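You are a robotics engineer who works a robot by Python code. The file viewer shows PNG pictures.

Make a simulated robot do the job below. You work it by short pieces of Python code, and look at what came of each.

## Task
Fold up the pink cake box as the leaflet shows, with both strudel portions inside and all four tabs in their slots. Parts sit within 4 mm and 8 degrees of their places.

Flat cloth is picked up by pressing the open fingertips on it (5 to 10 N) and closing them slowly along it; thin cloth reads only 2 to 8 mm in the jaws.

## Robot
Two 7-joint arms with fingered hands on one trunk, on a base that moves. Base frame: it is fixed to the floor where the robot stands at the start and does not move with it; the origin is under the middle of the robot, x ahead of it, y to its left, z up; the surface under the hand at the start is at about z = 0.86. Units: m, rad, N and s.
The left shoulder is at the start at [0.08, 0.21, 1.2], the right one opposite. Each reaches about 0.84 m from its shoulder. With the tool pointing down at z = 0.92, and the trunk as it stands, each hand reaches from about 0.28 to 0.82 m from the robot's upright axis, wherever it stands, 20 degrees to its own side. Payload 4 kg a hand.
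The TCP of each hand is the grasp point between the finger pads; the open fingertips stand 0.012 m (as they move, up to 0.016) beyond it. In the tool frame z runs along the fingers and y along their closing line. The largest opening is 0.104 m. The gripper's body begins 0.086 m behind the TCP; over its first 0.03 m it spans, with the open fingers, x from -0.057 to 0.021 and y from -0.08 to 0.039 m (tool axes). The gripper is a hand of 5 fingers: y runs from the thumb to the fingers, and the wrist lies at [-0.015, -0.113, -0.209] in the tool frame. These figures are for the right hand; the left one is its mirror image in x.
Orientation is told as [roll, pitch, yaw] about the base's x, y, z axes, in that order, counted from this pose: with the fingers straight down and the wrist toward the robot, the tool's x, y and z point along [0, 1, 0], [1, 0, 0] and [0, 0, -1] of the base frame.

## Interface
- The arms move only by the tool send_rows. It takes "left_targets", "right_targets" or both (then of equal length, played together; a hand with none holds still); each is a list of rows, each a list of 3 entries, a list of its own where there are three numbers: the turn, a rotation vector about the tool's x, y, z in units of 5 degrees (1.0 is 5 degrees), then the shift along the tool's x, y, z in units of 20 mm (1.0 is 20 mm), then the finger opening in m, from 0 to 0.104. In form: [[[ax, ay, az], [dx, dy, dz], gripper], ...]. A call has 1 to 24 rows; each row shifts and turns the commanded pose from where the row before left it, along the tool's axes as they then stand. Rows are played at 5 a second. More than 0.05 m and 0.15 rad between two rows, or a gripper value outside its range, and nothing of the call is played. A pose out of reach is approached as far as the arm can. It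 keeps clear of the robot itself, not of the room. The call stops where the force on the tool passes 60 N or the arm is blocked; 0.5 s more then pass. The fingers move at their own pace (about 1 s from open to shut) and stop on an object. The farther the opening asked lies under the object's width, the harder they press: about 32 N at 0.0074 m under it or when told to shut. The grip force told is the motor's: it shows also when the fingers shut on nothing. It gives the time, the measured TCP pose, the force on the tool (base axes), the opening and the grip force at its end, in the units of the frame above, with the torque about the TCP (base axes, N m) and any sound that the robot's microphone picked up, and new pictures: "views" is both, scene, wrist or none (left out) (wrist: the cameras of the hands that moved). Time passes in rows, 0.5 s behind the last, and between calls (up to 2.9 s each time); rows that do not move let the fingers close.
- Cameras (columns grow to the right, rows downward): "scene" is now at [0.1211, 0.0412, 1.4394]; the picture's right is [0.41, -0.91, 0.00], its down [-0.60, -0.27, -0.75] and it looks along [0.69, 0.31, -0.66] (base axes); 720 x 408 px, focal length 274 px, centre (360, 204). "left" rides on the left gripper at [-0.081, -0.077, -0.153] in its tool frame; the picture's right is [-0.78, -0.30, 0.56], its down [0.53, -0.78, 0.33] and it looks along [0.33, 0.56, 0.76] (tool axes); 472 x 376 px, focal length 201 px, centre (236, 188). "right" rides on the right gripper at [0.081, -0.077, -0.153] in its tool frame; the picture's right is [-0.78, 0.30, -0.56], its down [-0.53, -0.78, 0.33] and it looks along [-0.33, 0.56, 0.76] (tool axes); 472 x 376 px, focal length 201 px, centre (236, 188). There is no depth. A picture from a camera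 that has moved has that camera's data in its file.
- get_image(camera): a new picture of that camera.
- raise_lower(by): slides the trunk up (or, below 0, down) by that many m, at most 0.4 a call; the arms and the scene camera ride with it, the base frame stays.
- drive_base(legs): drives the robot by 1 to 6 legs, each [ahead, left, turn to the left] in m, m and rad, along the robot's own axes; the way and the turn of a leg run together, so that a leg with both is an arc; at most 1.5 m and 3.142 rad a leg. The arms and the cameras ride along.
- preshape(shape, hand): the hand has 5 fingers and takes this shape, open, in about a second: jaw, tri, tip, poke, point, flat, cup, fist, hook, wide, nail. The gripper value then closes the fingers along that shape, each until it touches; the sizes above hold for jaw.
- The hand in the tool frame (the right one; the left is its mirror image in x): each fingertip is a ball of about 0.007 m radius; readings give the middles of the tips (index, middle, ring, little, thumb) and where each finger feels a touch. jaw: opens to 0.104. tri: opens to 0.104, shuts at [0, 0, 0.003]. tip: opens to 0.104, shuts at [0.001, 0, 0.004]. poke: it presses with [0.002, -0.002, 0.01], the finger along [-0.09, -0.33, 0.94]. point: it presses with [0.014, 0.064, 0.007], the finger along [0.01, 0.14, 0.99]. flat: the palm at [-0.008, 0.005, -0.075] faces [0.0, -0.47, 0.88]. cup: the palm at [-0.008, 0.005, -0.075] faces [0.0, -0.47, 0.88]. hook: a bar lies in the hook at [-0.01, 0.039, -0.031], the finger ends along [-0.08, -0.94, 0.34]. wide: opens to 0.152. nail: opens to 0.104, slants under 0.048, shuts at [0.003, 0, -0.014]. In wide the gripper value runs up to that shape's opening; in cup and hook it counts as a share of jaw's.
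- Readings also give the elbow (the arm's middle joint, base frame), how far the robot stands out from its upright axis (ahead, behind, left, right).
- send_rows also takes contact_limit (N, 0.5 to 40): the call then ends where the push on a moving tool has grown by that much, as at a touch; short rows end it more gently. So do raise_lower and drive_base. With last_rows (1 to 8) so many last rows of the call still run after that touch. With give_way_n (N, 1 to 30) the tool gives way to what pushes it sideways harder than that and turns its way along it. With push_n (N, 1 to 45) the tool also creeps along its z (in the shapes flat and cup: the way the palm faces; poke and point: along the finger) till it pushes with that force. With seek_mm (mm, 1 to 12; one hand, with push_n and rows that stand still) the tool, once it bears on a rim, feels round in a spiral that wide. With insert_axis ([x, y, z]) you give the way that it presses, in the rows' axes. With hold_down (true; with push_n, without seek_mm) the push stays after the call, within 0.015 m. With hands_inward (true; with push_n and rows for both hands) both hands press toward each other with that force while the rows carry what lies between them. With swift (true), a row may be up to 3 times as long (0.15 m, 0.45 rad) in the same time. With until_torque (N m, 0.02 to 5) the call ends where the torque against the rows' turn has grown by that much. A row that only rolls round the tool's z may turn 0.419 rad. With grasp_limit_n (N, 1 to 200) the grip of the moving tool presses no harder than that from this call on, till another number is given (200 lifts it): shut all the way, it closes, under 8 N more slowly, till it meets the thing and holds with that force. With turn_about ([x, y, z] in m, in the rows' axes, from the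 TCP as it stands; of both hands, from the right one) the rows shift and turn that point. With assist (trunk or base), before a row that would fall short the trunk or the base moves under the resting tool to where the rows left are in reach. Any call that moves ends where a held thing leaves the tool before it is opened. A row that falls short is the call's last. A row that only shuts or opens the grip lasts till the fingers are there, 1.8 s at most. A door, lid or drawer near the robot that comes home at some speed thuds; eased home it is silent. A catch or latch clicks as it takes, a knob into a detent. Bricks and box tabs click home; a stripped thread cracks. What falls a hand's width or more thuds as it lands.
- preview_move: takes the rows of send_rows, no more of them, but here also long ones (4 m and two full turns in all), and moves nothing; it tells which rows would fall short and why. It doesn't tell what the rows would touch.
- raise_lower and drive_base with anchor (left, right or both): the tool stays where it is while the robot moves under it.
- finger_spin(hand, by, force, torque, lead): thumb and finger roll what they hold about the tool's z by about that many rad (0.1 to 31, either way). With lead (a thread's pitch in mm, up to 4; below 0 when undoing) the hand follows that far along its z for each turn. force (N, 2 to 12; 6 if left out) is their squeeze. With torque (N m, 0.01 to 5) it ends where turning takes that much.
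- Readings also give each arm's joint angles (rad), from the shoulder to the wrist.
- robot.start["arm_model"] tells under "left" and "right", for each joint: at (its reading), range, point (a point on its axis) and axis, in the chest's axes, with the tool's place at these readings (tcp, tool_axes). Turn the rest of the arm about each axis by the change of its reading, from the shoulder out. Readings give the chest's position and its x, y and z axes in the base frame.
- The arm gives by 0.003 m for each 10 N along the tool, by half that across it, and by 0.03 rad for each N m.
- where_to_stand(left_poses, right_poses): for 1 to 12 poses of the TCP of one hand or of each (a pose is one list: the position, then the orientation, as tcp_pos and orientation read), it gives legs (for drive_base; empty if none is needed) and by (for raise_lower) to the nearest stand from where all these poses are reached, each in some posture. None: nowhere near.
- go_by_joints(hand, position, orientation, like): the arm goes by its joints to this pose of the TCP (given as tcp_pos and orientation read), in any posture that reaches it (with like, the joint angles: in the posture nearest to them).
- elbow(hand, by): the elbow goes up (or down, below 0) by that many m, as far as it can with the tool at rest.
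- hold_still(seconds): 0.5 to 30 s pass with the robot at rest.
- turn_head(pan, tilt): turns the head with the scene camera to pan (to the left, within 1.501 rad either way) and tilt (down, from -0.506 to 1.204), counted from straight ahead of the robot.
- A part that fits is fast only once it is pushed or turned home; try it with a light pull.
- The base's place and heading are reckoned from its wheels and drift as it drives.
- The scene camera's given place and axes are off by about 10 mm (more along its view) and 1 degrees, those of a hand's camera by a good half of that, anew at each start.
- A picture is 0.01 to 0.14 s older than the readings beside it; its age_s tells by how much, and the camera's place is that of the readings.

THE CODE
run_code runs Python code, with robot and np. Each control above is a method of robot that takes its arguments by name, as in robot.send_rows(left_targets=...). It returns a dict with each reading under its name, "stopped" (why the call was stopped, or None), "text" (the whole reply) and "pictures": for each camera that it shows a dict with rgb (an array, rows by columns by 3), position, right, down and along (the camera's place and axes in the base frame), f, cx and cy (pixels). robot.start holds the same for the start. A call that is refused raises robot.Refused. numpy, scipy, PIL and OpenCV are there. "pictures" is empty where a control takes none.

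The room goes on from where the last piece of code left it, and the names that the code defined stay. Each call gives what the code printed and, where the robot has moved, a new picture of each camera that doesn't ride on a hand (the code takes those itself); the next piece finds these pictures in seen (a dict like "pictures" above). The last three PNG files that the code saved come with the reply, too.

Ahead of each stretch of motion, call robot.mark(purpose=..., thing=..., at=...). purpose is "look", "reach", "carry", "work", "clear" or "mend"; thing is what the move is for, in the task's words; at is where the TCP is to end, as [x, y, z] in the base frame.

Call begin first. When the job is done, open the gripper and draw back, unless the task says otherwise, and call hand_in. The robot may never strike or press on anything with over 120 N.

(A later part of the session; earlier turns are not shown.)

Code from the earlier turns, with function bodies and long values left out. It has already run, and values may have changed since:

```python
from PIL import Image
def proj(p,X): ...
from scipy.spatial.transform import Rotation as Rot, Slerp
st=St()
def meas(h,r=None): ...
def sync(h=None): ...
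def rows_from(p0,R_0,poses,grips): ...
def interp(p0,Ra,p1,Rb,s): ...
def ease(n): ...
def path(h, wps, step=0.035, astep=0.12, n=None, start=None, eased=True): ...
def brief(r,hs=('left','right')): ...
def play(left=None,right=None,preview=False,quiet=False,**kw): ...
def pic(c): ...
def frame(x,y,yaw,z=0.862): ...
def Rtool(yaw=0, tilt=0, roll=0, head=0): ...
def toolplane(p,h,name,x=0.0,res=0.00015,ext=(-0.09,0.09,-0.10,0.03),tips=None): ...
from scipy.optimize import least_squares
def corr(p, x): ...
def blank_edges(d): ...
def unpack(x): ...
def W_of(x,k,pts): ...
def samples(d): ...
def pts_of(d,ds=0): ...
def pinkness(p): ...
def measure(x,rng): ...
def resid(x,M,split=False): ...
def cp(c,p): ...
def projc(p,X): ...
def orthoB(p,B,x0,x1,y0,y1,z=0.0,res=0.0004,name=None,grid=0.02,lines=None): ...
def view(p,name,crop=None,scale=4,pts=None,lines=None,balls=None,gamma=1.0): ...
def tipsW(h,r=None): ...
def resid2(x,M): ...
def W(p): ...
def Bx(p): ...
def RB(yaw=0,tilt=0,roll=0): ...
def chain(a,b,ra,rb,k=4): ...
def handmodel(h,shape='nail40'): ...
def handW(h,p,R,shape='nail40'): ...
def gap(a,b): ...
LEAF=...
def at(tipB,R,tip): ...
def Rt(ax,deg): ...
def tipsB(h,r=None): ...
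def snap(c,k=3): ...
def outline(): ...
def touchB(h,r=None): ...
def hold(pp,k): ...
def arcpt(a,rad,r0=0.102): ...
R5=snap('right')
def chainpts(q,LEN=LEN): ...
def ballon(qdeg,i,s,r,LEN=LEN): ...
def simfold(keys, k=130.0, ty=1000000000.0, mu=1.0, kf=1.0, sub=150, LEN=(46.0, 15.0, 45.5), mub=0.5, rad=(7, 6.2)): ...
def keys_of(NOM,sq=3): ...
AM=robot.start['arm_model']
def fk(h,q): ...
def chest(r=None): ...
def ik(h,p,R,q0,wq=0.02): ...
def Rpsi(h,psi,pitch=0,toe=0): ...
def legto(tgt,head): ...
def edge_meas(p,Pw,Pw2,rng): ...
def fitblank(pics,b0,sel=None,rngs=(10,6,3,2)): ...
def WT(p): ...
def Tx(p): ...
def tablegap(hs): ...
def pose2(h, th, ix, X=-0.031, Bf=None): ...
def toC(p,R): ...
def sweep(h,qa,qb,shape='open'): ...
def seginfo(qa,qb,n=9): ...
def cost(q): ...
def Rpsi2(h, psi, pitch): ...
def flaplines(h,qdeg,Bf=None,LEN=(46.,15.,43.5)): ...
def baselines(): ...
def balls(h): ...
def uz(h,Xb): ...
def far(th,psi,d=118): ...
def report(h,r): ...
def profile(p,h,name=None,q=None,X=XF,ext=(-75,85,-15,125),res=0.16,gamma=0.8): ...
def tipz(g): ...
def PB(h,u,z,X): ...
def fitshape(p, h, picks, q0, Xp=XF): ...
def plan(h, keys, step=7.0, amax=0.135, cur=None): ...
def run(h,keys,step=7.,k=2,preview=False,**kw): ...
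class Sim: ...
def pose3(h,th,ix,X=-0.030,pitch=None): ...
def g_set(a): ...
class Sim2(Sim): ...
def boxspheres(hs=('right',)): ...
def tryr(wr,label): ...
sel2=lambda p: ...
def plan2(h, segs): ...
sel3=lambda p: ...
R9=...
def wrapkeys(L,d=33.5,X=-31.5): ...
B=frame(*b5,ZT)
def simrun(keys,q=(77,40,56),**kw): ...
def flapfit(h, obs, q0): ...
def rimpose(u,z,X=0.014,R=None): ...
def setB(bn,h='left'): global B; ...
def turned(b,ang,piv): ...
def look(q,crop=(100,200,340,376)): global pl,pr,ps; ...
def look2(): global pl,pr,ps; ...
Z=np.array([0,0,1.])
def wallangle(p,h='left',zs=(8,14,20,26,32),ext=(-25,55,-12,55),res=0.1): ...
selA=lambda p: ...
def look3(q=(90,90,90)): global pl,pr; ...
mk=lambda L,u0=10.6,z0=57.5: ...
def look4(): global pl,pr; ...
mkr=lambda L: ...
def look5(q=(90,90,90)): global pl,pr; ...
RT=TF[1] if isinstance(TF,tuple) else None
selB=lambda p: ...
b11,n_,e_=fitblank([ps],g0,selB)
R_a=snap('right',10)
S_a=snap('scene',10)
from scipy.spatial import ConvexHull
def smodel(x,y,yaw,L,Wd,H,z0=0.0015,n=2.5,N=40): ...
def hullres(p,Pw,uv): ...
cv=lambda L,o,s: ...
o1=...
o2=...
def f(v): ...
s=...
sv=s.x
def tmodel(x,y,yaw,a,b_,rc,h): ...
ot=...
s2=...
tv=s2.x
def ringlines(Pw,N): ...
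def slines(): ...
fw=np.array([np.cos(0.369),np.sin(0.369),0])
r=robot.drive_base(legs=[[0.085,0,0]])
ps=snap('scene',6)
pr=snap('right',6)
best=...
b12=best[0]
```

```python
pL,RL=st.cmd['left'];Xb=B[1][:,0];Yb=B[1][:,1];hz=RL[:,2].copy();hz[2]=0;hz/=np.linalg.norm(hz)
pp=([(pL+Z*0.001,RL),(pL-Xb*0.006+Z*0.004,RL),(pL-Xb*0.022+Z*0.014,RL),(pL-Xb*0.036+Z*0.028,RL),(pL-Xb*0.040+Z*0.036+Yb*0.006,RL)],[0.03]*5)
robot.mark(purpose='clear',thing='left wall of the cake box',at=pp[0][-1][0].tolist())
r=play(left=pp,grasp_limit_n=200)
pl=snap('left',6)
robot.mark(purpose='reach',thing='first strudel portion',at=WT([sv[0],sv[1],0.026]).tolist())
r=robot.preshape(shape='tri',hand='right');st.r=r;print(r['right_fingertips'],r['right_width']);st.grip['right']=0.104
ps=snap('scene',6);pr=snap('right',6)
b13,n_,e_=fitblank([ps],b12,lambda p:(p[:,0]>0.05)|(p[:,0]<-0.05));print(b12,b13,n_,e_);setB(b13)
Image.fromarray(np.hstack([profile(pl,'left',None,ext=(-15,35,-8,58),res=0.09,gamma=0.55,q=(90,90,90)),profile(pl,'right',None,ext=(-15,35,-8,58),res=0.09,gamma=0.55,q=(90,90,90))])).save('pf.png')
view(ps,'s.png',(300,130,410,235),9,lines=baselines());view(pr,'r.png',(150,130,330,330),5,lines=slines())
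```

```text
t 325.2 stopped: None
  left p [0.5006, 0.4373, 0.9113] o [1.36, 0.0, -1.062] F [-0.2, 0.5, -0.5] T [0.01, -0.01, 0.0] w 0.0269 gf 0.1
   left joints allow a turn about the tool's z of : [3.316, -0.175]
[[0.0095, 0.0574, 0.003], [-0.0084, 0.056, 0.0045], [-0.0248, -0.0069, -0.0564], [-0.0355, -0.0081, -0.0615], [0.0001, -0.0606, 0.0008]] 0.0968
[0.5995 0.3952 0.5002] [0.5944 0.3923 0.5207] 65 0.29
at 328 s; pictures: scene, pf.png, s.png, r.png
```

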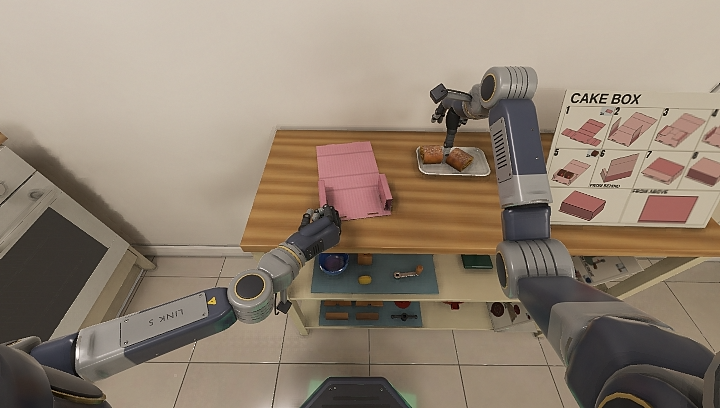

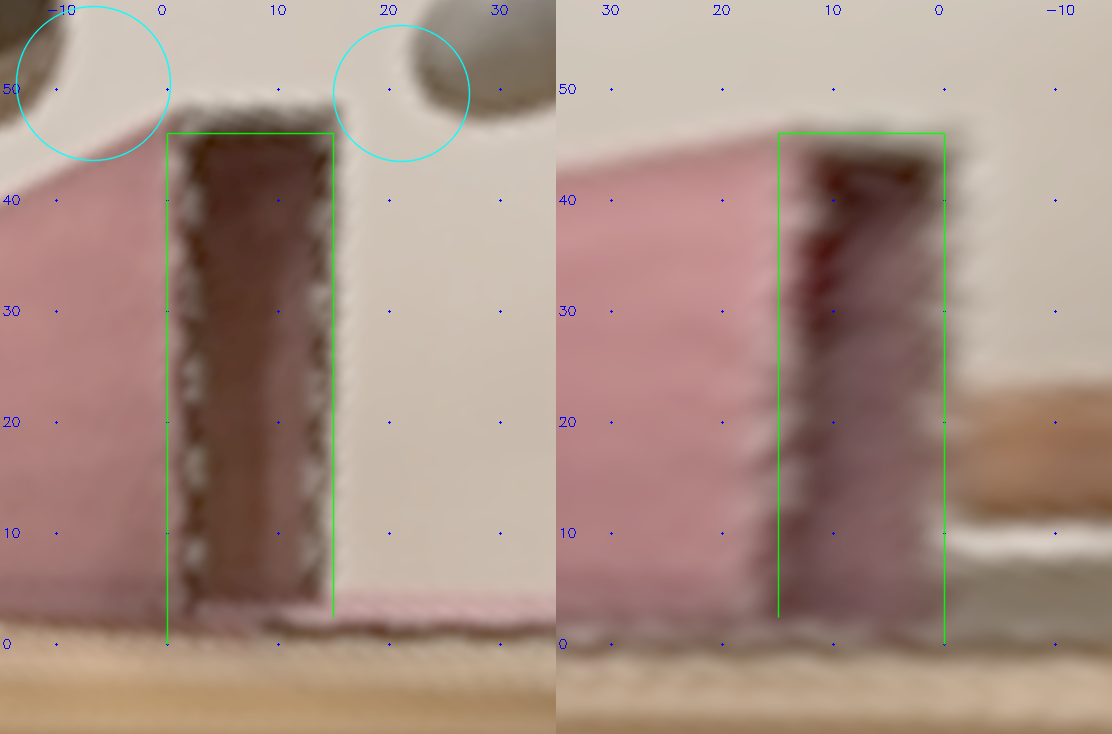

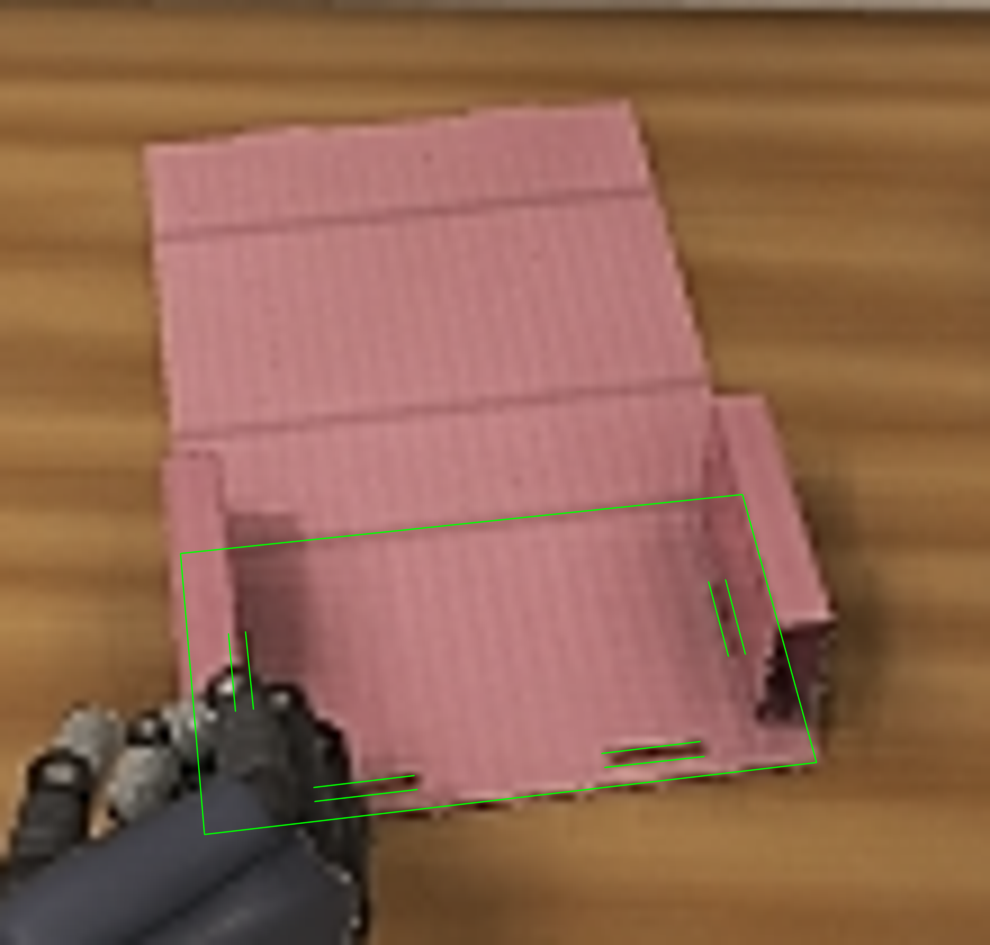

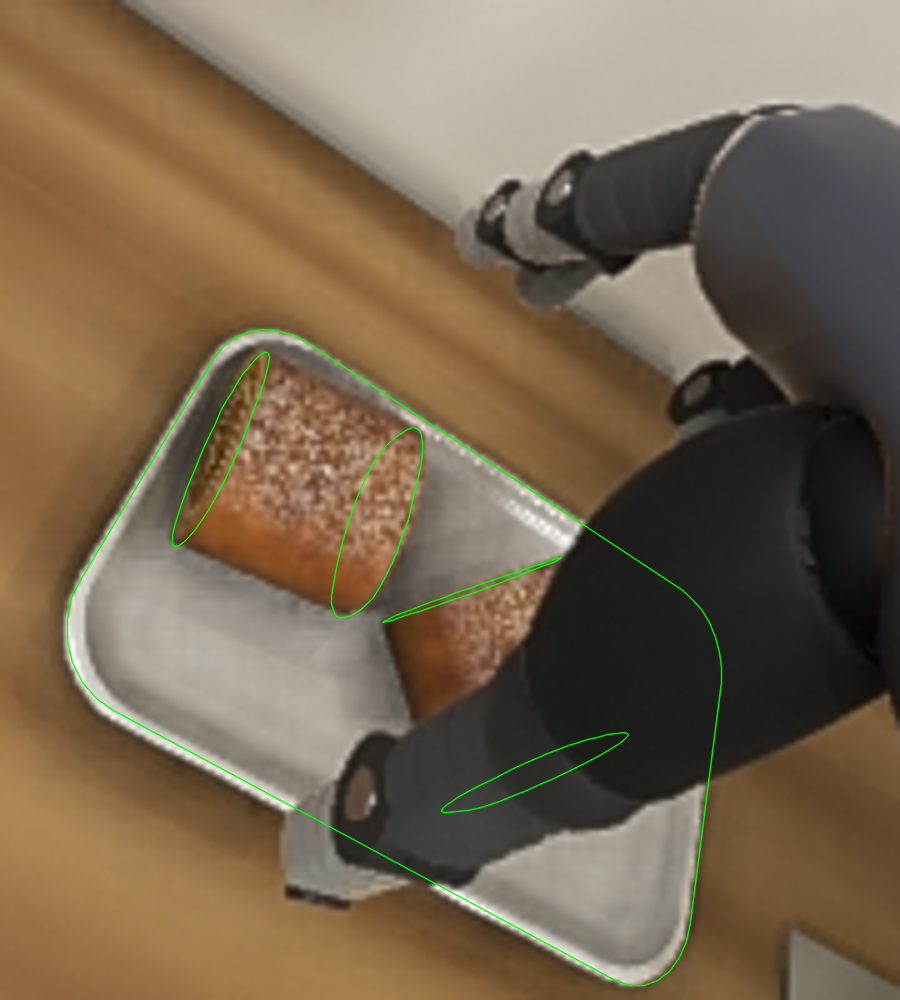

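```python
sync()
Rg1=RT@Rtool(np.degrees(sv[2]),0,0);pg1=WT([sv[0]-0.001,sv[1],0.0265])
ppR=path('right',[(pg1+Z*0.05-RT[:,0]*0.008,Rg1,0.072),(pg1+Z*0.022,Rg1,0.068)],step=0.02)
RLw=RB(-80,5,0);pLw=W([0.115,0.235,0.065])
pL,RL=st.cmd['left'];mid=interp(pL,RL,pLw,RLw,0.55)
ppL=path('left',[(W([-0.04,0.15,0.095]),mid[1],0.03),(pLw,RLw,0.03)],step=0.035,astep=0.13)
print(len(ppR[0]),len(ppL[0]));play(left=ppL,right=ppR,preview=True)
print([round(float(tablegap(handW('left',p,R,'shut'))),3) for p,R in ppL[0]])
# later poses of the left hand
Q=[(W([0.125,0.165,0.003]),RLw),(W([0.10,0.165,0.05]),RLw),(W([0.07,0.165,0.10]),RLw),(W([0.02,0.165,0.10]),RLw),(W([-0.01,0.15,0.045]),RLw)]
play(left=(list(ppL[0])[::2]+[q[0:2] for q in Q],[0.03]*(len(ppL[0][::2])+5)),preview=True)
```

```text
6 13
every row is in reach
left fingertips at the last pose, as now bent (base frame): [[0.591, 0.636, 0.925], [0.578, 0.665, 0.974], [0.588, 0.678, 0.981], [0.596, 0.687, 0.988], [0.562, 0.671, 0.922]]
right fingertips at the last pose, as now bent (base frame): [[0.871, 0.276, 0.908], [0.88, 0.26, 0.907], [0.828, 0.217, 0.967], [0.832, 0.207, 0.973], [0.769, 0.216, 0.91]]
[0.046, 0.053, 0.06, 0.067, 0.074, 0.081, 0.086, 0.08, 0.075, 0.069, 0.064, 0.059, 0.056]
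every row is in reach
left fingertips at the last pose, as now bent (base frame): [[0.525, 0.5, 0.905], [0.512, 0.529, 0.954], [0.522, 0.542, 0.962], [0.53, 0.551, 0.968], [0.496, 0.535, 0.902]]
at 330 s; pictures: scene
```

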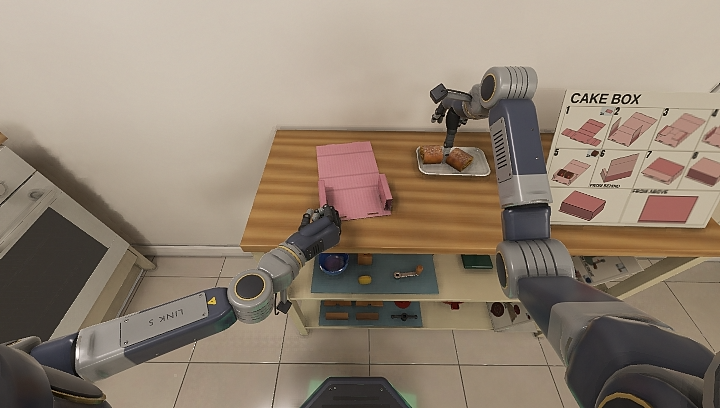

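```python
ppR=path('right',[(pg1+Z*0.05-RT[:,0]*0.008,Rg1,0.072),(pg1+Z*0.022,Rg1,0.068)],n=10)
robot.mark(purpose='reach',thing='first strudel portion',at=pg1.tolist())
r=play(left=ppL,right=ppR)
print((Tx(tipsW('right'))*1000).round(1),(pg1+Z*0.022-meas('right')[0]).round(4))
pr=snap('right',6);ps=snap('scene',4)
view(pr,'r.png',(130,130,330,330),5,lines=slines()[:80]);view(ps,'s.png',(400,110,500,185),10,lines=slines()[:80])
```

```text
t 334.9 stopped: None
  left p [0.5783, 0.6549, 0.9294] o [-0.001, -0.088, -0.875] F [0.0, -0.7, 0.4] T [0.01, -0.01, 0.01] w 0.0271 gf 0.1
  right p [0.8242, 0.2421, 0.9095] o [0.004, -0.001, 0.453] F [-0.4, 0.0, -0.1] T [0.02, 0.01, -0.02] w 0.0693 gf 0.0
   left joints allow a turn about the tool's z of : [0.349, -1.047]
   right joints allow a turn about the tool's z of : [1.222, -0.873]
[[ 316.8 -197.3   44.4]
 [ 318.2 -214.5   43.7]
 [ 272.2 -235.7  102.7]
 [ 271.9 -246.4  109.3]
 [ 234.8 -213.7   45.1]] [-0.0016  0.0023  0.0005]
at 335 s; pictures: scene, r.png, s.png
```

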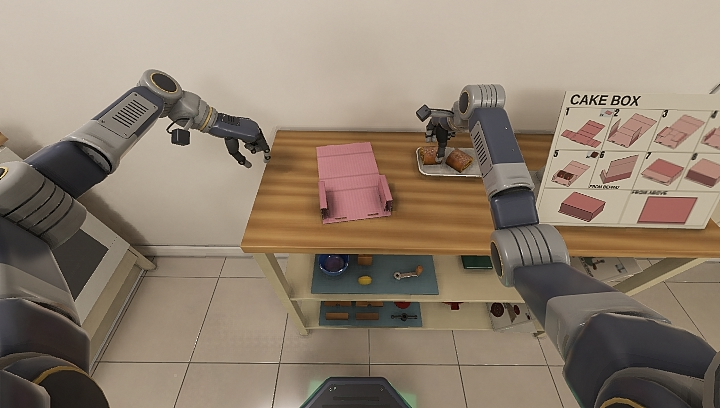

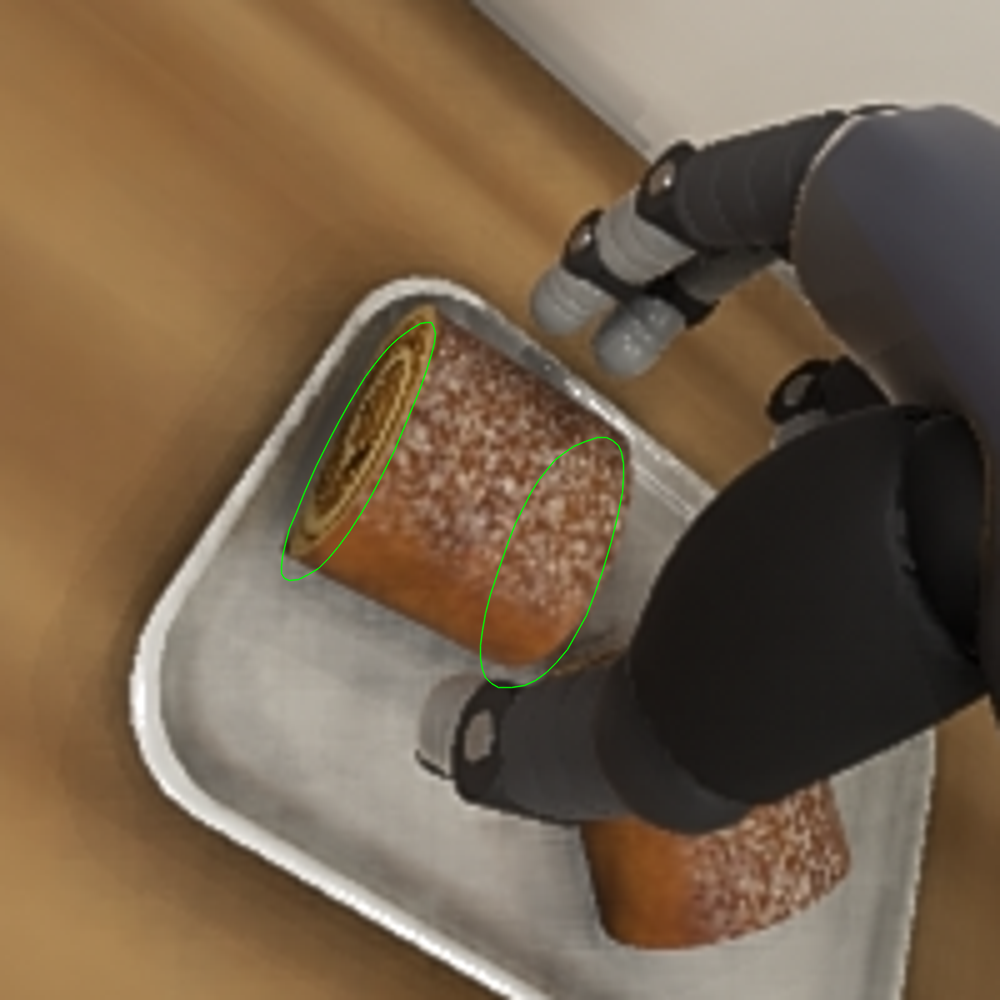

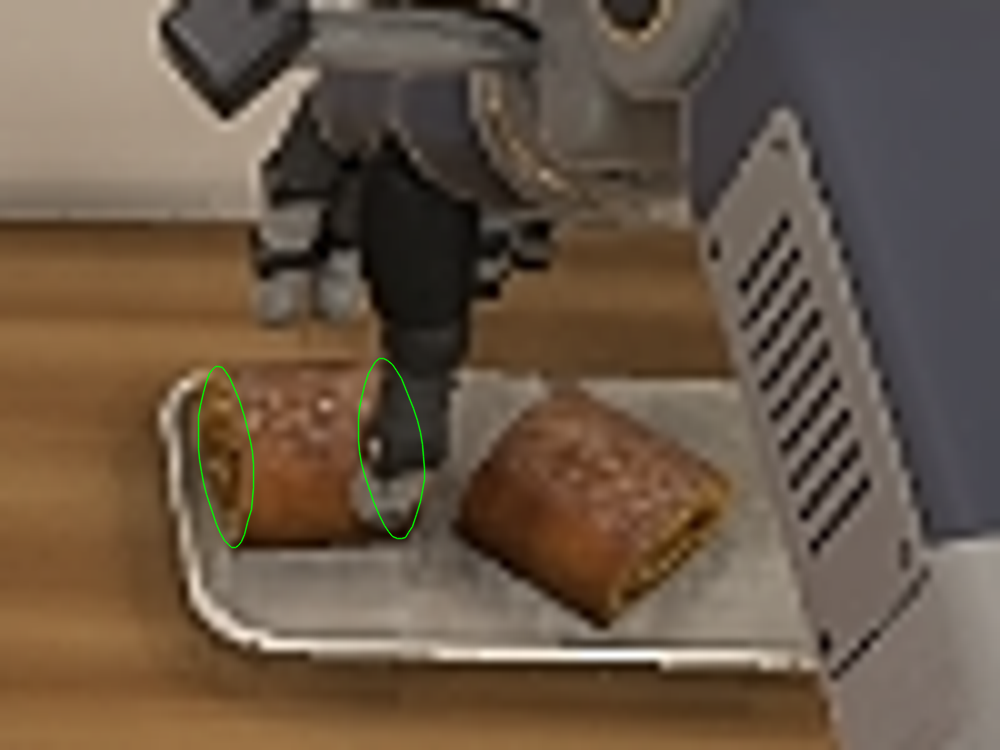

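```python
sync('right');p0,R0_=st.cmd['right']
pg=WT([0.2778,-0.2075,0.0258]);print((pg-p0).round(4))
robot.mark(purpose='reach',thing='first strudel portion',at=pg.tolist())
r=play(right=path('right',[(pg,R0_,0.068)],n=4),contact_limit=3)
print((Tx(tipsW('right'))[[0,1,4]]*1000).round(1),r.get('right_touch'))
p1=st.cmd['right'][0]
r=play(right=([(p1,R0_)]*3,[0.03]*3),grasp_limit_n=6)
print((Tx(tipsW('right'))[[0,1,4]]*1000).round(1),r.get('right_touch'))
pr=snap('right',3);view(pr,'r.png',(130,130,330,330),4)
```

```text
[ 0.      0.0028 -0.0222]
t 336.3 stopped: None
  right p [0.8245, 0.243, 0.8875] o [0.002, -0.001, 0.453] F [-0.4, 0.3, 0.1] T [-0.01, -0.01, 0.03] w 0.0693 gf 0.1
   right joints allow a turn about the tool's z of : [1.222, -0.698]
[[ 317.4 -196.6   22.4]
 [ 318.8 -213.8   21.7]
 [ 235.4 -213.    23.1]] None
t 337.9 stopped: None
  right p [0.8247, 0.2429, 0.8878] o [0.004, -0.003, 0.453] F [-0.2, 0.8, -0.4] T [0.01, -0.04, 0.01] w 0.0501 gf 6.5
   left_mean force : [0.13, 0.07, -0.14]
   right_mean force : [0.02, 0.01, -0.14]
   right_touch : [[0.0087, 0.0273, 0.0054], [-0.0072, 0.0258, 0.0051], None, None, [0.0005, -0.0287, 0.0048]]
   right joints allow a turn about the tool's z of : [1.222, -0.698]
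[[ 308.4 -198.1   22.5]
 [ 309.  -214.7   22.5]
 [ 243.3 -212.3   23.4]] [[0.0087, 0.0273, 0.0054], [-0.0072, 0.0258, 0.0051], None, None, [0.0005, -0.0287, 0.0048]]
at 338 s; pictures: scene, r.png
```

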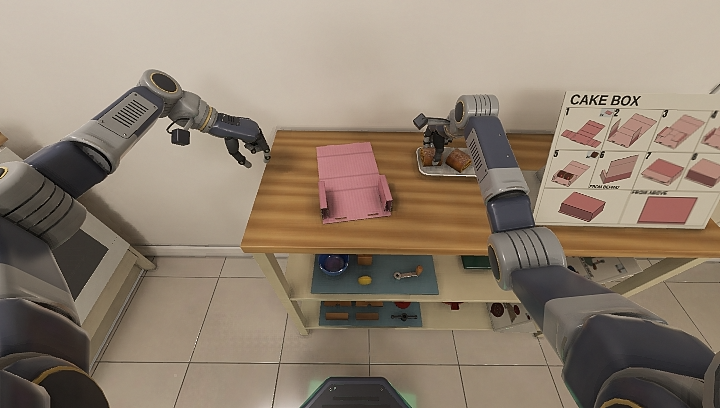

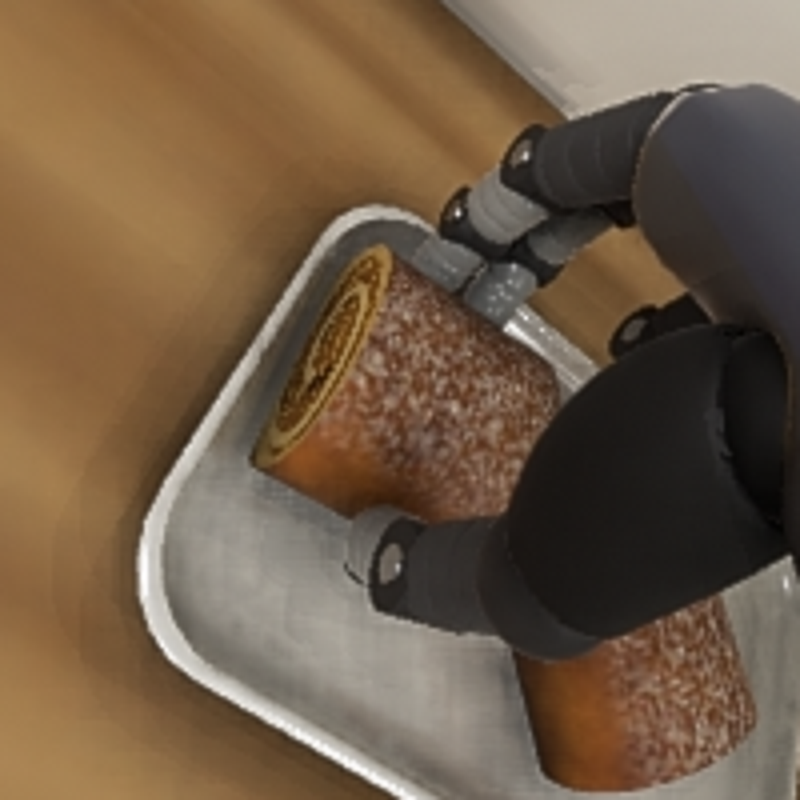

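```python
p1,R1=st.cmd['right'];Rb=RB(0,0,0)
pb1=W([0.001,0.030,0.0258])
ppR=path('right',[(p1+Z*0.022,R1,0.03),(WT([0.262,-0.185,0.082]),None,None),(W([0.02,-0.08,0.098]),Rb,None),(W([0.001,0.018,0.088]),Rb,None),(pb1+Z*0.025,Rb,None)],step=0.03)
robot.mark(purpose='carry',thing='first strudel portion',at=pb1.tolist())
r=play(right=hold(ppR,2));print(r.get('right_touch'),(st.cmd['right'][0]-meas('right')[0]).round(4))
pr=snap('right',4);ps=snap('scene',4)
view(pr,'r.png',(60,120,380,376),3.5,lines=baselines());view(ps,'s.png',(300,110,500,235),6,lines=baselines()+slines()[80:])
```

```text
t 341.2 stopped: None
  right p [0.5799, 0.418, 0.9123] o [-0.009, 0.005, 0.515] F [0.4, 0.4, -0.9] T [0.0, 0.01, 0.02] w 0.05 gf 6.0
   left_mean force : [0.26, 0.43, 0.02]
   right_mean force : [0.19, -0.04, -1.07]
   right_touch : [[0.009, 0.027, 0.0047], [-0.0077, 0.0264, 0.0047], None, None, [-0.0007, -0.0293, 0.0035]]
   right joints allow a turn about the tool's z of : [1.745, -2.094]
[[0.009, 0.027, 0.0047], [-0.0077, 0.0264, 0.0047], None, None, [-0.0007, -0.0293, 0.0035]] [0.0005 0.0009 0.    ]
at 341 s; pictures: scene, r.png, s.png
```

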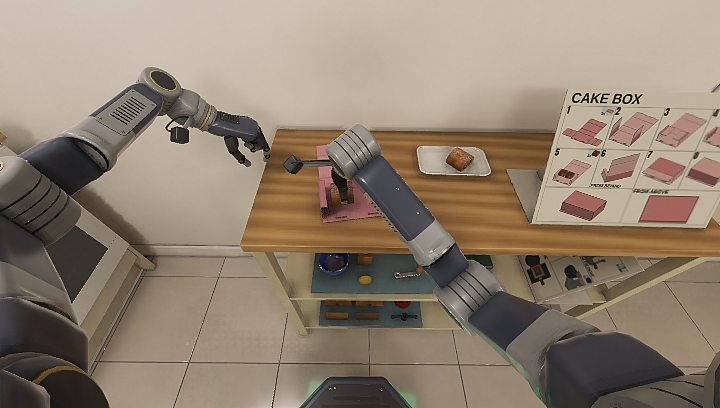

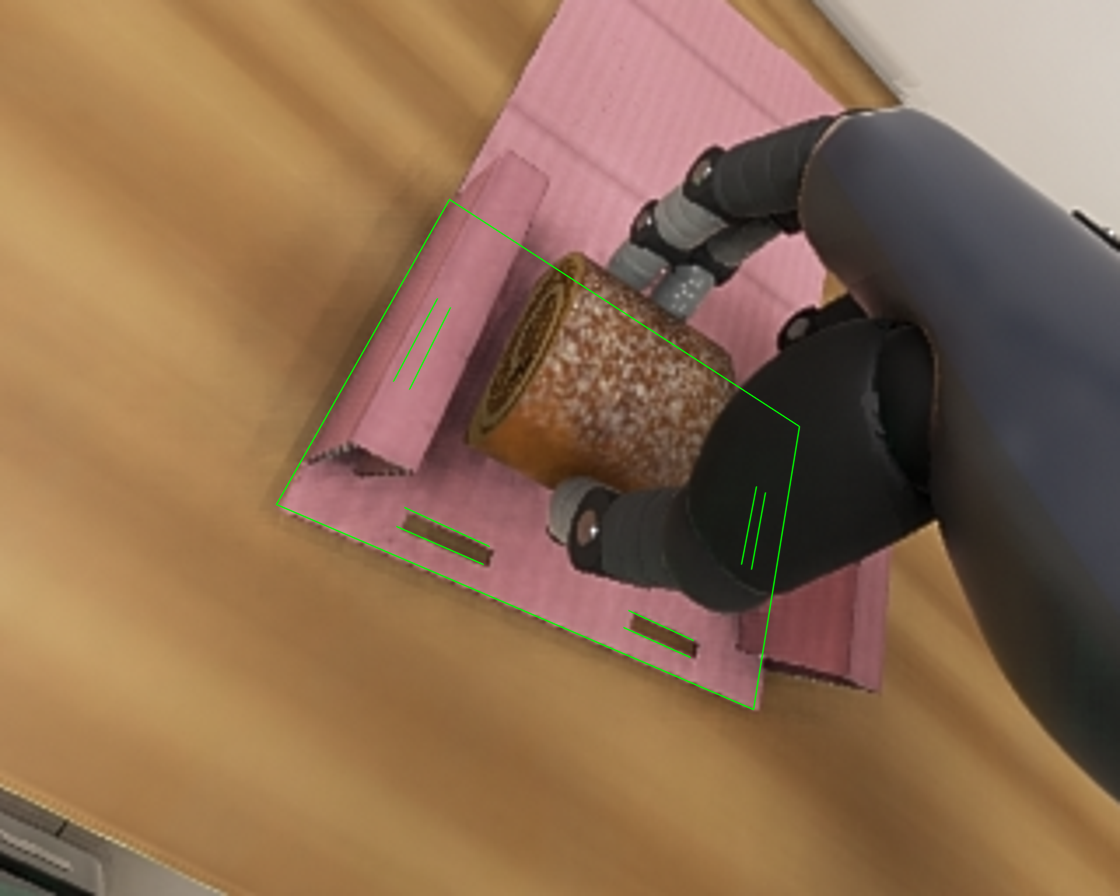

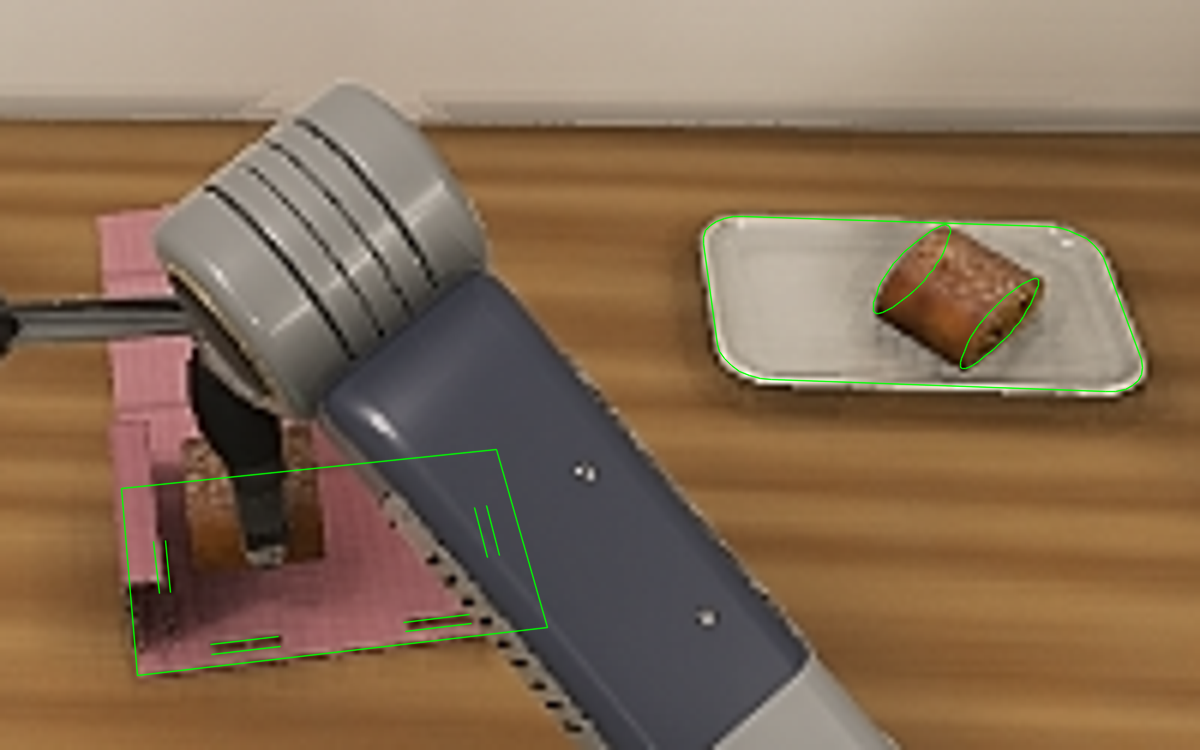

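```python
r=play(right=([(pb1+Z*0.014,Rb),(pb1+Z*0.006,Rb),(pb1+Z*0.002,Rb),(pb1-Z*0.001,Rb),(pb1-Z*0.004,Rb)],[0.03]*5),contact_limit=2)
print(Bx(meas('right')[0]).round(4))
p2=st.cmd['right'][0]
Rg2=RT@Rtool(np.degrees(sv[5]),0,0);pg2=WT([sv[3]+0.001,sv[4],0.0245])
ppR=path('right',[(p2+Z*0.035,Rb,0.070),(W([0.02,-0.03,0.10]),None,0.072),(WT([0.235,-0.22,0.09]),RT@Rtool(-35,0,0),0.074),(pg2+Z*0.05,Rg2,0.074),(pg2+Z*0.024,Rg2,0.074)],step=0.035)
ppR=([(p2,Rb)]+list(ppR[0]),[0.068]+[max(0.068,x) for x in ppR[1]])
play(right=ppR,preview=True)
q0=np.array(st.r['right_joint angles'])
for p,R in ppR[0][::2]+[(pg2,Rg2)]:
    q0,e=ik('right',p,R,q0);pts=fk('right',q0)[2]
    pts=np.array(pts);seg=np.concatenate([np.linspace(a,b_,8) for a,b_ in zip(pts,pts[1:])])
    print(q0.round(2),round(e,3),round(float((np.linalg.norm(seg[:,None]-LEAF[None,:,:3],axis=2)).min()),3),round(float(gap(handW('right',p,R,'open'),LEAF)),3))
```

```text
t 343.2 stopped: stopped in row 5 (right hand): the force on the tool changed by as much as was asked; the commanded pose now lies on the row's line, as far along as the tool got
  right p [0.5794, 0.4188, 0.8869] o [-0.009, 0.005, 0.515] F [-0.1, 0.5, 0.1] T [0.03, -0.04, 0.01] w 0.0501 gf 6.0
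   right_touch : [[0.0098, 0.026, 0.0052], [-0.008, 0.0264, 0.0045], None, None, [0.0001, -0.0286, 0.0034]]
   right joints allow a turn about the tool's z of : [1.745, -2.094]
   stopped in row 5 (right hand) : the force on the tool changed by as much as was asked; the commanded pose now lies on the row's line, as far along as the tool got
[0.0001 0.0304 0.0254]
every row is in reach
right fingertips at the last pose, as now bent (base frame): [[0.866, 0.161, 0.906], [0.858, 0.147, 0.905], [0.818, 0.148, 0.974], [0.812, 0.138, 0.979], [0.803, 0.184, 0.907]]
[-0.9   2.16  0.    0.32  1.53  0.11 -1.4 ] 4.236 0.549 0.377
[-0.89  2.16  0.    0.34  1.42  0.11 -1.3 ] 4.544 0.543 0.37
[-0.82  2.16 -0.    0.36  1.34  0.1  -1.22] 4.798 0.52 0.316
[-0.74  2.16  0.    0.36  1.36  0.12 -1.24] 4.787 0.499 0.265
[-0.66  2.16  0.    0.35  1.37  0.13 -1.23] 4.806 0.481 0.21
[-0.58  2.16  0.    0.33  1.36  0.15 -1.21] 4.856 0.467 0.162
[-0.51  2.16  0.    0.31  1.38  0.17 -1.2 ] 4.847 0.457 0.128
[-0.49  2.16 -0.    0.29  1.44  0.17 -1.24] 4.646 0.456 0.128
[-0.49  2.16 -0.    0.28  1.48  0.18 -1.27] 4.469 0.458 0.135
at 343 s; pictures: scene
```

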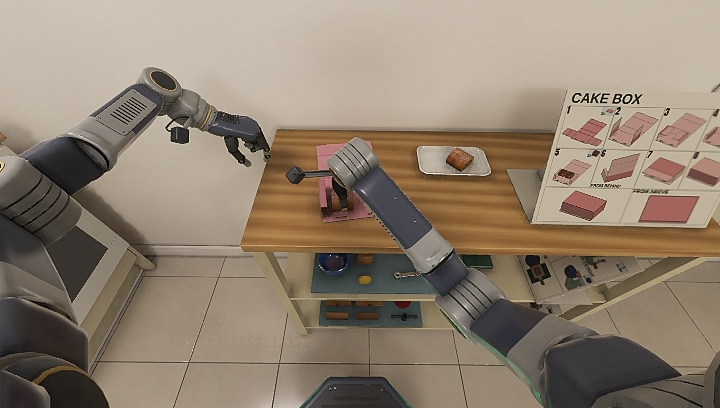

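```python
print(AM['right']['range'])
def chest():
    r=st.r;return np.array(r['chest position']),np.array(r['chest axes']).T
def armchk(h,poses,q0=None):
    c,Rc=chest();q0=np.array(st.r[h+'_joint angles']) if q0 is None else q0
    for p,R in poses:
        q0,e=ik(h,Rc.T@(p-c),Rc.T@R,q0);pts=np.array(fk(h,q0)[2])@Rc.T+c
        seg=np.concatenate([np.linspace(a,b_,8) for a,b_ in zip(pts,pts[1:])])
        print(q0.round(2),round(e,3),'leaf',round(float((np.linalg.norm(seg[:,None]-LEAF[None,:,:3],axis=2)).min()),3),'elbow',Tx(pts[3]).round(2),'wrist',Tx(pts[-1]).round(2))
print(st.r['right_joint angles'],Tx(st.r['right_elbow']).round(2))
armchk('right',list(ppR[0][::2])+[(pg2,Rg2)])
```

```text
[[-1.8675, 1.8675], [-1.15192, 2.16421], [-2.56563, 2.56563], [0.03491, 2.56563], [-2.86234, 2.86234], [-2.00713, 2.00713], [-3.00197, 3.00197]]
[-0.178, 0.707, -0.571, 1.398, 0.016, -1.464, 0.585] [-0.18 -0.19  0.1 ]
[-0.18  0.71 -0.57  1.39  0.02 -1.45  0.58] 0.0 leaf 0.339 elbow [-0.18 -0.19  0.1 ] wrist [0.04 0.02 0.18]
[-0.17  0.78 -0.54  1.43  0.06 -1.55  0.55] 0.0 leaf 0.331 elbow [-0.16 -0.19  0.11] wrist [0.05 0.01 0.22]
[-0.07  0.84 -0.49  1.44  0.13 -1.6   0.43] 0.0 leaf 0.311 elbow [-0.15 -0.2   0.12] wrist [ 0.07 -0.04  0.25]
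[-0.    0.86 -0.45  1.39  0.04 -1.6   0.52] 0.0 leaf 0.301 elbow [-0.15 -0.22  0.13] wrist [ 0.1  -0.09  0.25]
[ 0.05  0.9  -0.42  1.28 -0.04 -1.59  0.62] 0.0 leaf 0.267 elbow [-0.14 -0.23  0.13] wrist [ 0.13 -0.13  0.25]
[ 0.1   0.97 -0.39  1.12 -0.11 -1.56  0.73] 0.0 leaf 0.221 elbow [-0.13 -0.24  0.15] wrist [ 0.16 -0.18  0.24]
[ 0.14  1.05 -0.36  0.9  -0.18 -1.5   0.87] 0.0 leaf 0.18 elbow [-0.11 -0.25  0.17] wrist [ 0.19 -0.23  0.23]
[ 0.14  1.05 -0.36  0.8  -0.2  -1.42  0.94] 0.0 leaf 0.174 elbow [-0.11 -0.25  0.17] wrist [ 0.2  -0.24  0.2 ]
[ 0.14  1.02 -0.37  0.77 -0.21 -1.37  0.96] 0.0 leaf 0.179 elbow [-0.12 -0.25  0.16] wrist [ 0.2  -0.24  0.18]
at 343 s; pictures: none, as the robot has not moved
```

```python
robot.mark(purpose='reach',thing='second strudel portion',at=pg2.tolist())
ppR=([(p2,Rb)]+list(ppR[0]),[0.068]+list(ppR[1]))
r=play(right=ppR);print((st.cmd['right'][0]-meas('right')[0]).round(4),(Tx(tipsW('right'))[[0,1,4]]*1000).round(1))
pr=snap('right',6);ps=snap('scene',4)
view(pr,'r.png',(130,130,330,330),5,lines=slines()[80:]);view(ps,'s.png',(300,110,500,235),6,lines=baselines()+slines()[80:160])
```

```text
t 346.9 stopped: None
  right p [0.8348, 0.1693, 0.9111] o [0.004, 0.003, -0.467] F [-0.5, 0.6, 0.3] T [0.01, 0.05, 0.04] w 0.0748 gf 0.1
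   right joints allow a turn about the tool's z of : [0.524, -1.745]
[-0.0021 -0.0026 -0.0011] [[ 296.1 -307.6   44.5]
 [ 284.2 -318.2   45.6]
 [ 231.  -248.5   46.9]]
at 347 s; pictures: scene, r.png, s.png
```

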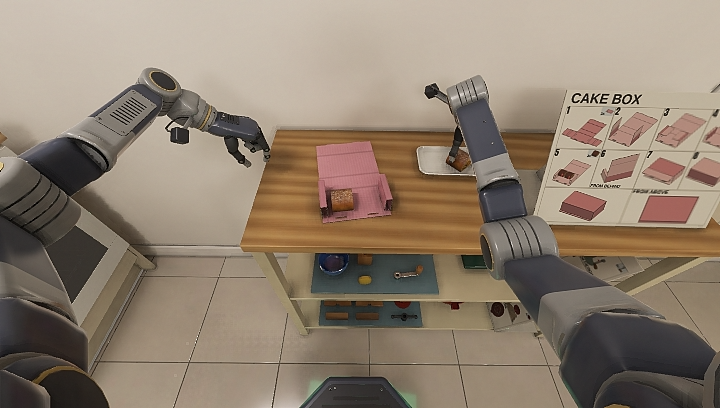

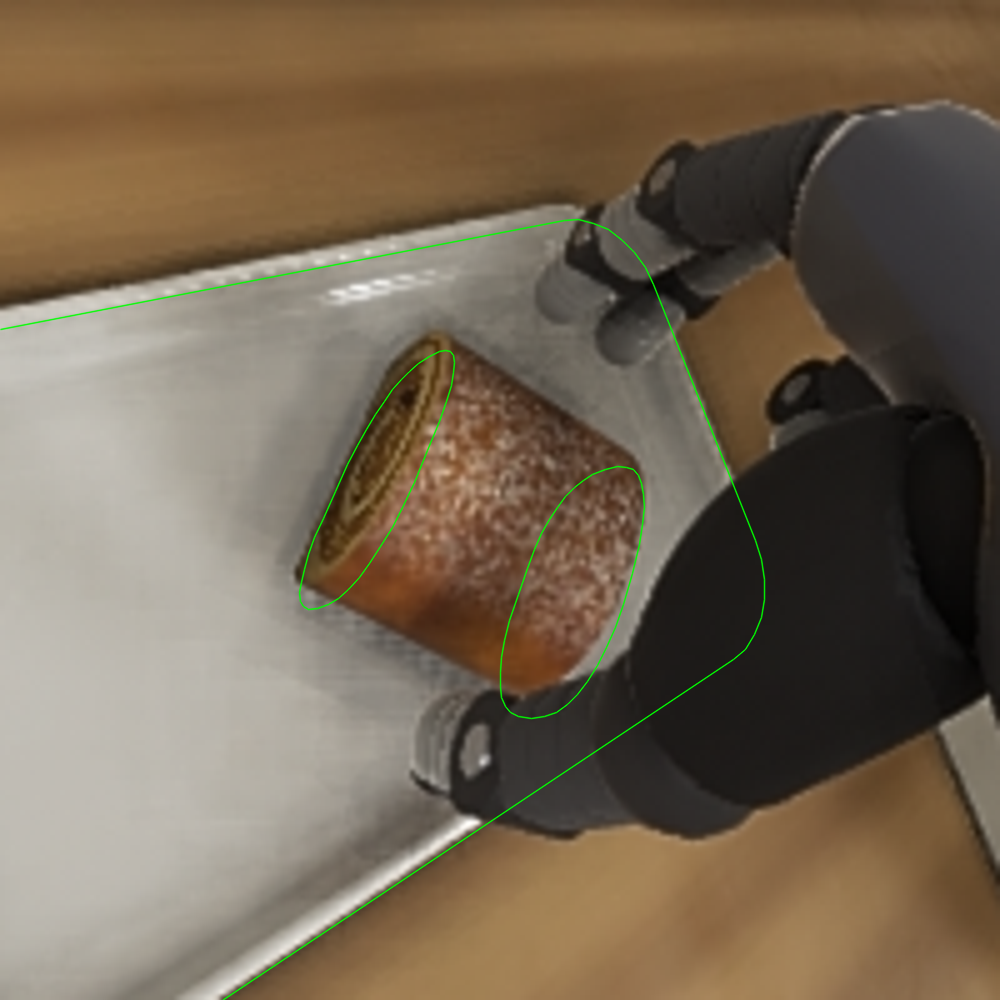

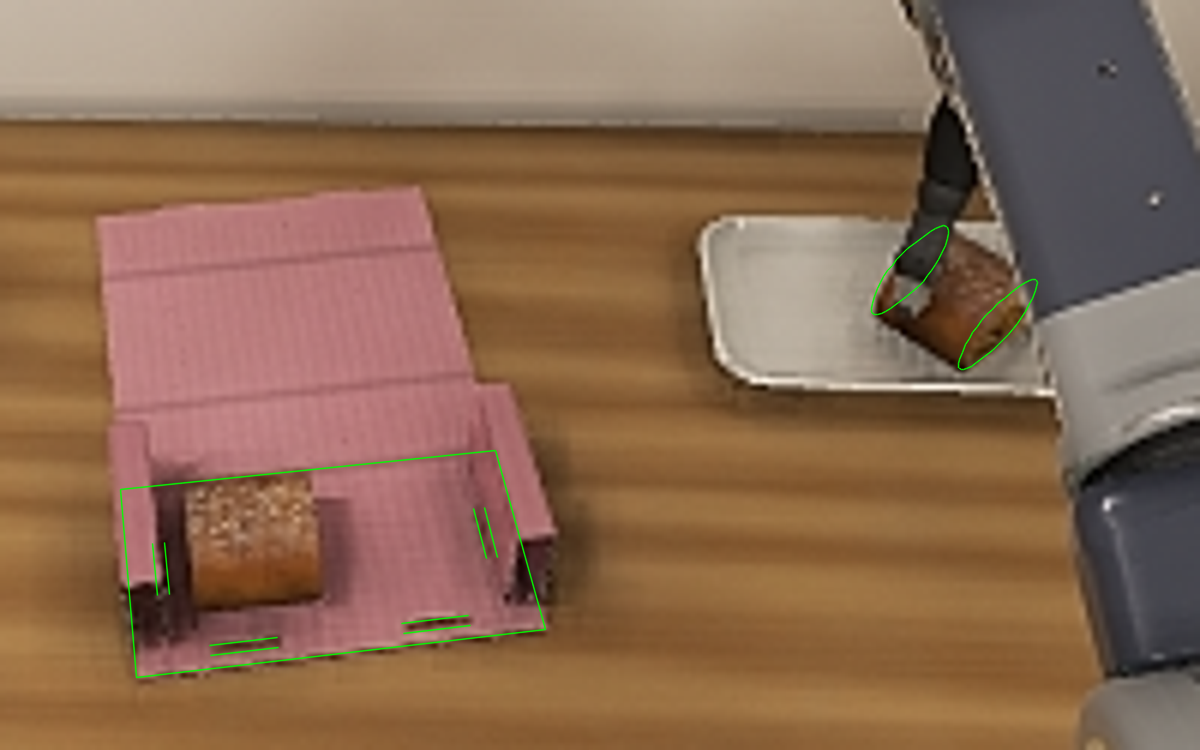

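```python
sync('right');p0,R0_=st.cmd['right']
pg=p0-R0_[:,1]*0.003+R0_[:,0]*0.001;pg[2]=WT([0,0,0.0255])[2]
robot.mark(purpose='reach',thing='second strudel portion',at=pg.tolist())
r=play(right=path('right',[(pg,R0_,0.074)],n=4),contact_limit=3)
p1=st.cmd['right'][0]
r=play(right=([(p1,R0_)]*3,[0.03]*3),grasp_limit_n=6);print(r.get('right_touch'))
tch=r.get('right_touch')
if tch and tch[0] and tch[4] and 0.04<r['right_width']<0.06:
    pb2=W([0.0015,-0.030,0.0255])
    ppR=path('right',[(p1+Z*0.022,R0_,0.03),(WT([0.245,-0.25,0.080]),RT@Rtool(-36,0,0),None),(W([0.015,-0.115,0.095]),RB(-5,0,0),None),(W([0.0015,-0.036,0.090]),Rb,None),(pb2+Z*0.045,Rb,None),(pb2+Z*0.028,Rb,None)],step=0.03)
    robot.mark(purpose='carry',thing='second strudel portion',at=pb2.tolist())
    r=play(right=hold(ppR,1));print(r.get('right_touch'),(st.cmd['right'][0]-meas('right')[0]).round(4))
pr=snap('right',4);ps=snap('scene',4)
view(pr,'r.png',(60,120,380,376),3.5,lines=baselines());view(ps,'s.png',(300,110,500,235),6,lines=baselines()+slines()[160:])
```

```text
t 348.3 stopped: None
  right p [0.833, 0.1711, 0.8843] o [0.003, 0.004, -0.466] F [-0.2, -0.4, -0.1] T [0.03, -0.01, 0.0] w 0.0748 gf 0.0
   right joints allow a turn about the tool's z of : [0.524, -1.745]
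t 349.9 stopped: None
  right p [0.8331, 0.171, 0.8845] o [0.003, 0.005, -0.466] F [1.0, -0.4, -1.0] T [-0.02, 0.01, 0.0] w 0.0514 gf 6.1
   left_mean force : [-0.08, 0.09, 0.1]
   right_mean force : [0.15, -0.21, -0.1]
   right_touch : [[0.0093, 0.0281, 0.005], [-0.0077, 0.0273, 0.0052], None, None, [0.0, -0.0289, 0.0043]]
   right joints allow a turn about the tool's z of : [0.524, -1.745]
[[0.0093, 0.0281, 0.005], [-0.0077, 0.0273, 0.0052], None, None, [0.0, -0.0289, 0.0043]]
t 353.2 stopped: None
  right p [0.6083, 0.3692, 0.9124] o [-0.004, 0.001, 0.523] F [-0.2, -0.8, -0.9] T [0.02, 0.03, -0.01] w 0.0515 gf 6.0
   right_touch : [[0.0091, 0.0284, 0.0047], [-0.0083, 0.0265, 0.0048], None, None, [0.0001, -0.028, 0.0037]]
   right joints allow a turn about the tool's z of : [2.094, -2.269]
[[0.0091, 0.0284, 0.0047], [-0.0083, 0.0265, 0.0048], None, None, [0.0001, -0.028, 0.0037]] [ 0.0023 -0.0021  0.0026]
at 353 s; pictures: scene, r.png, s.png
```

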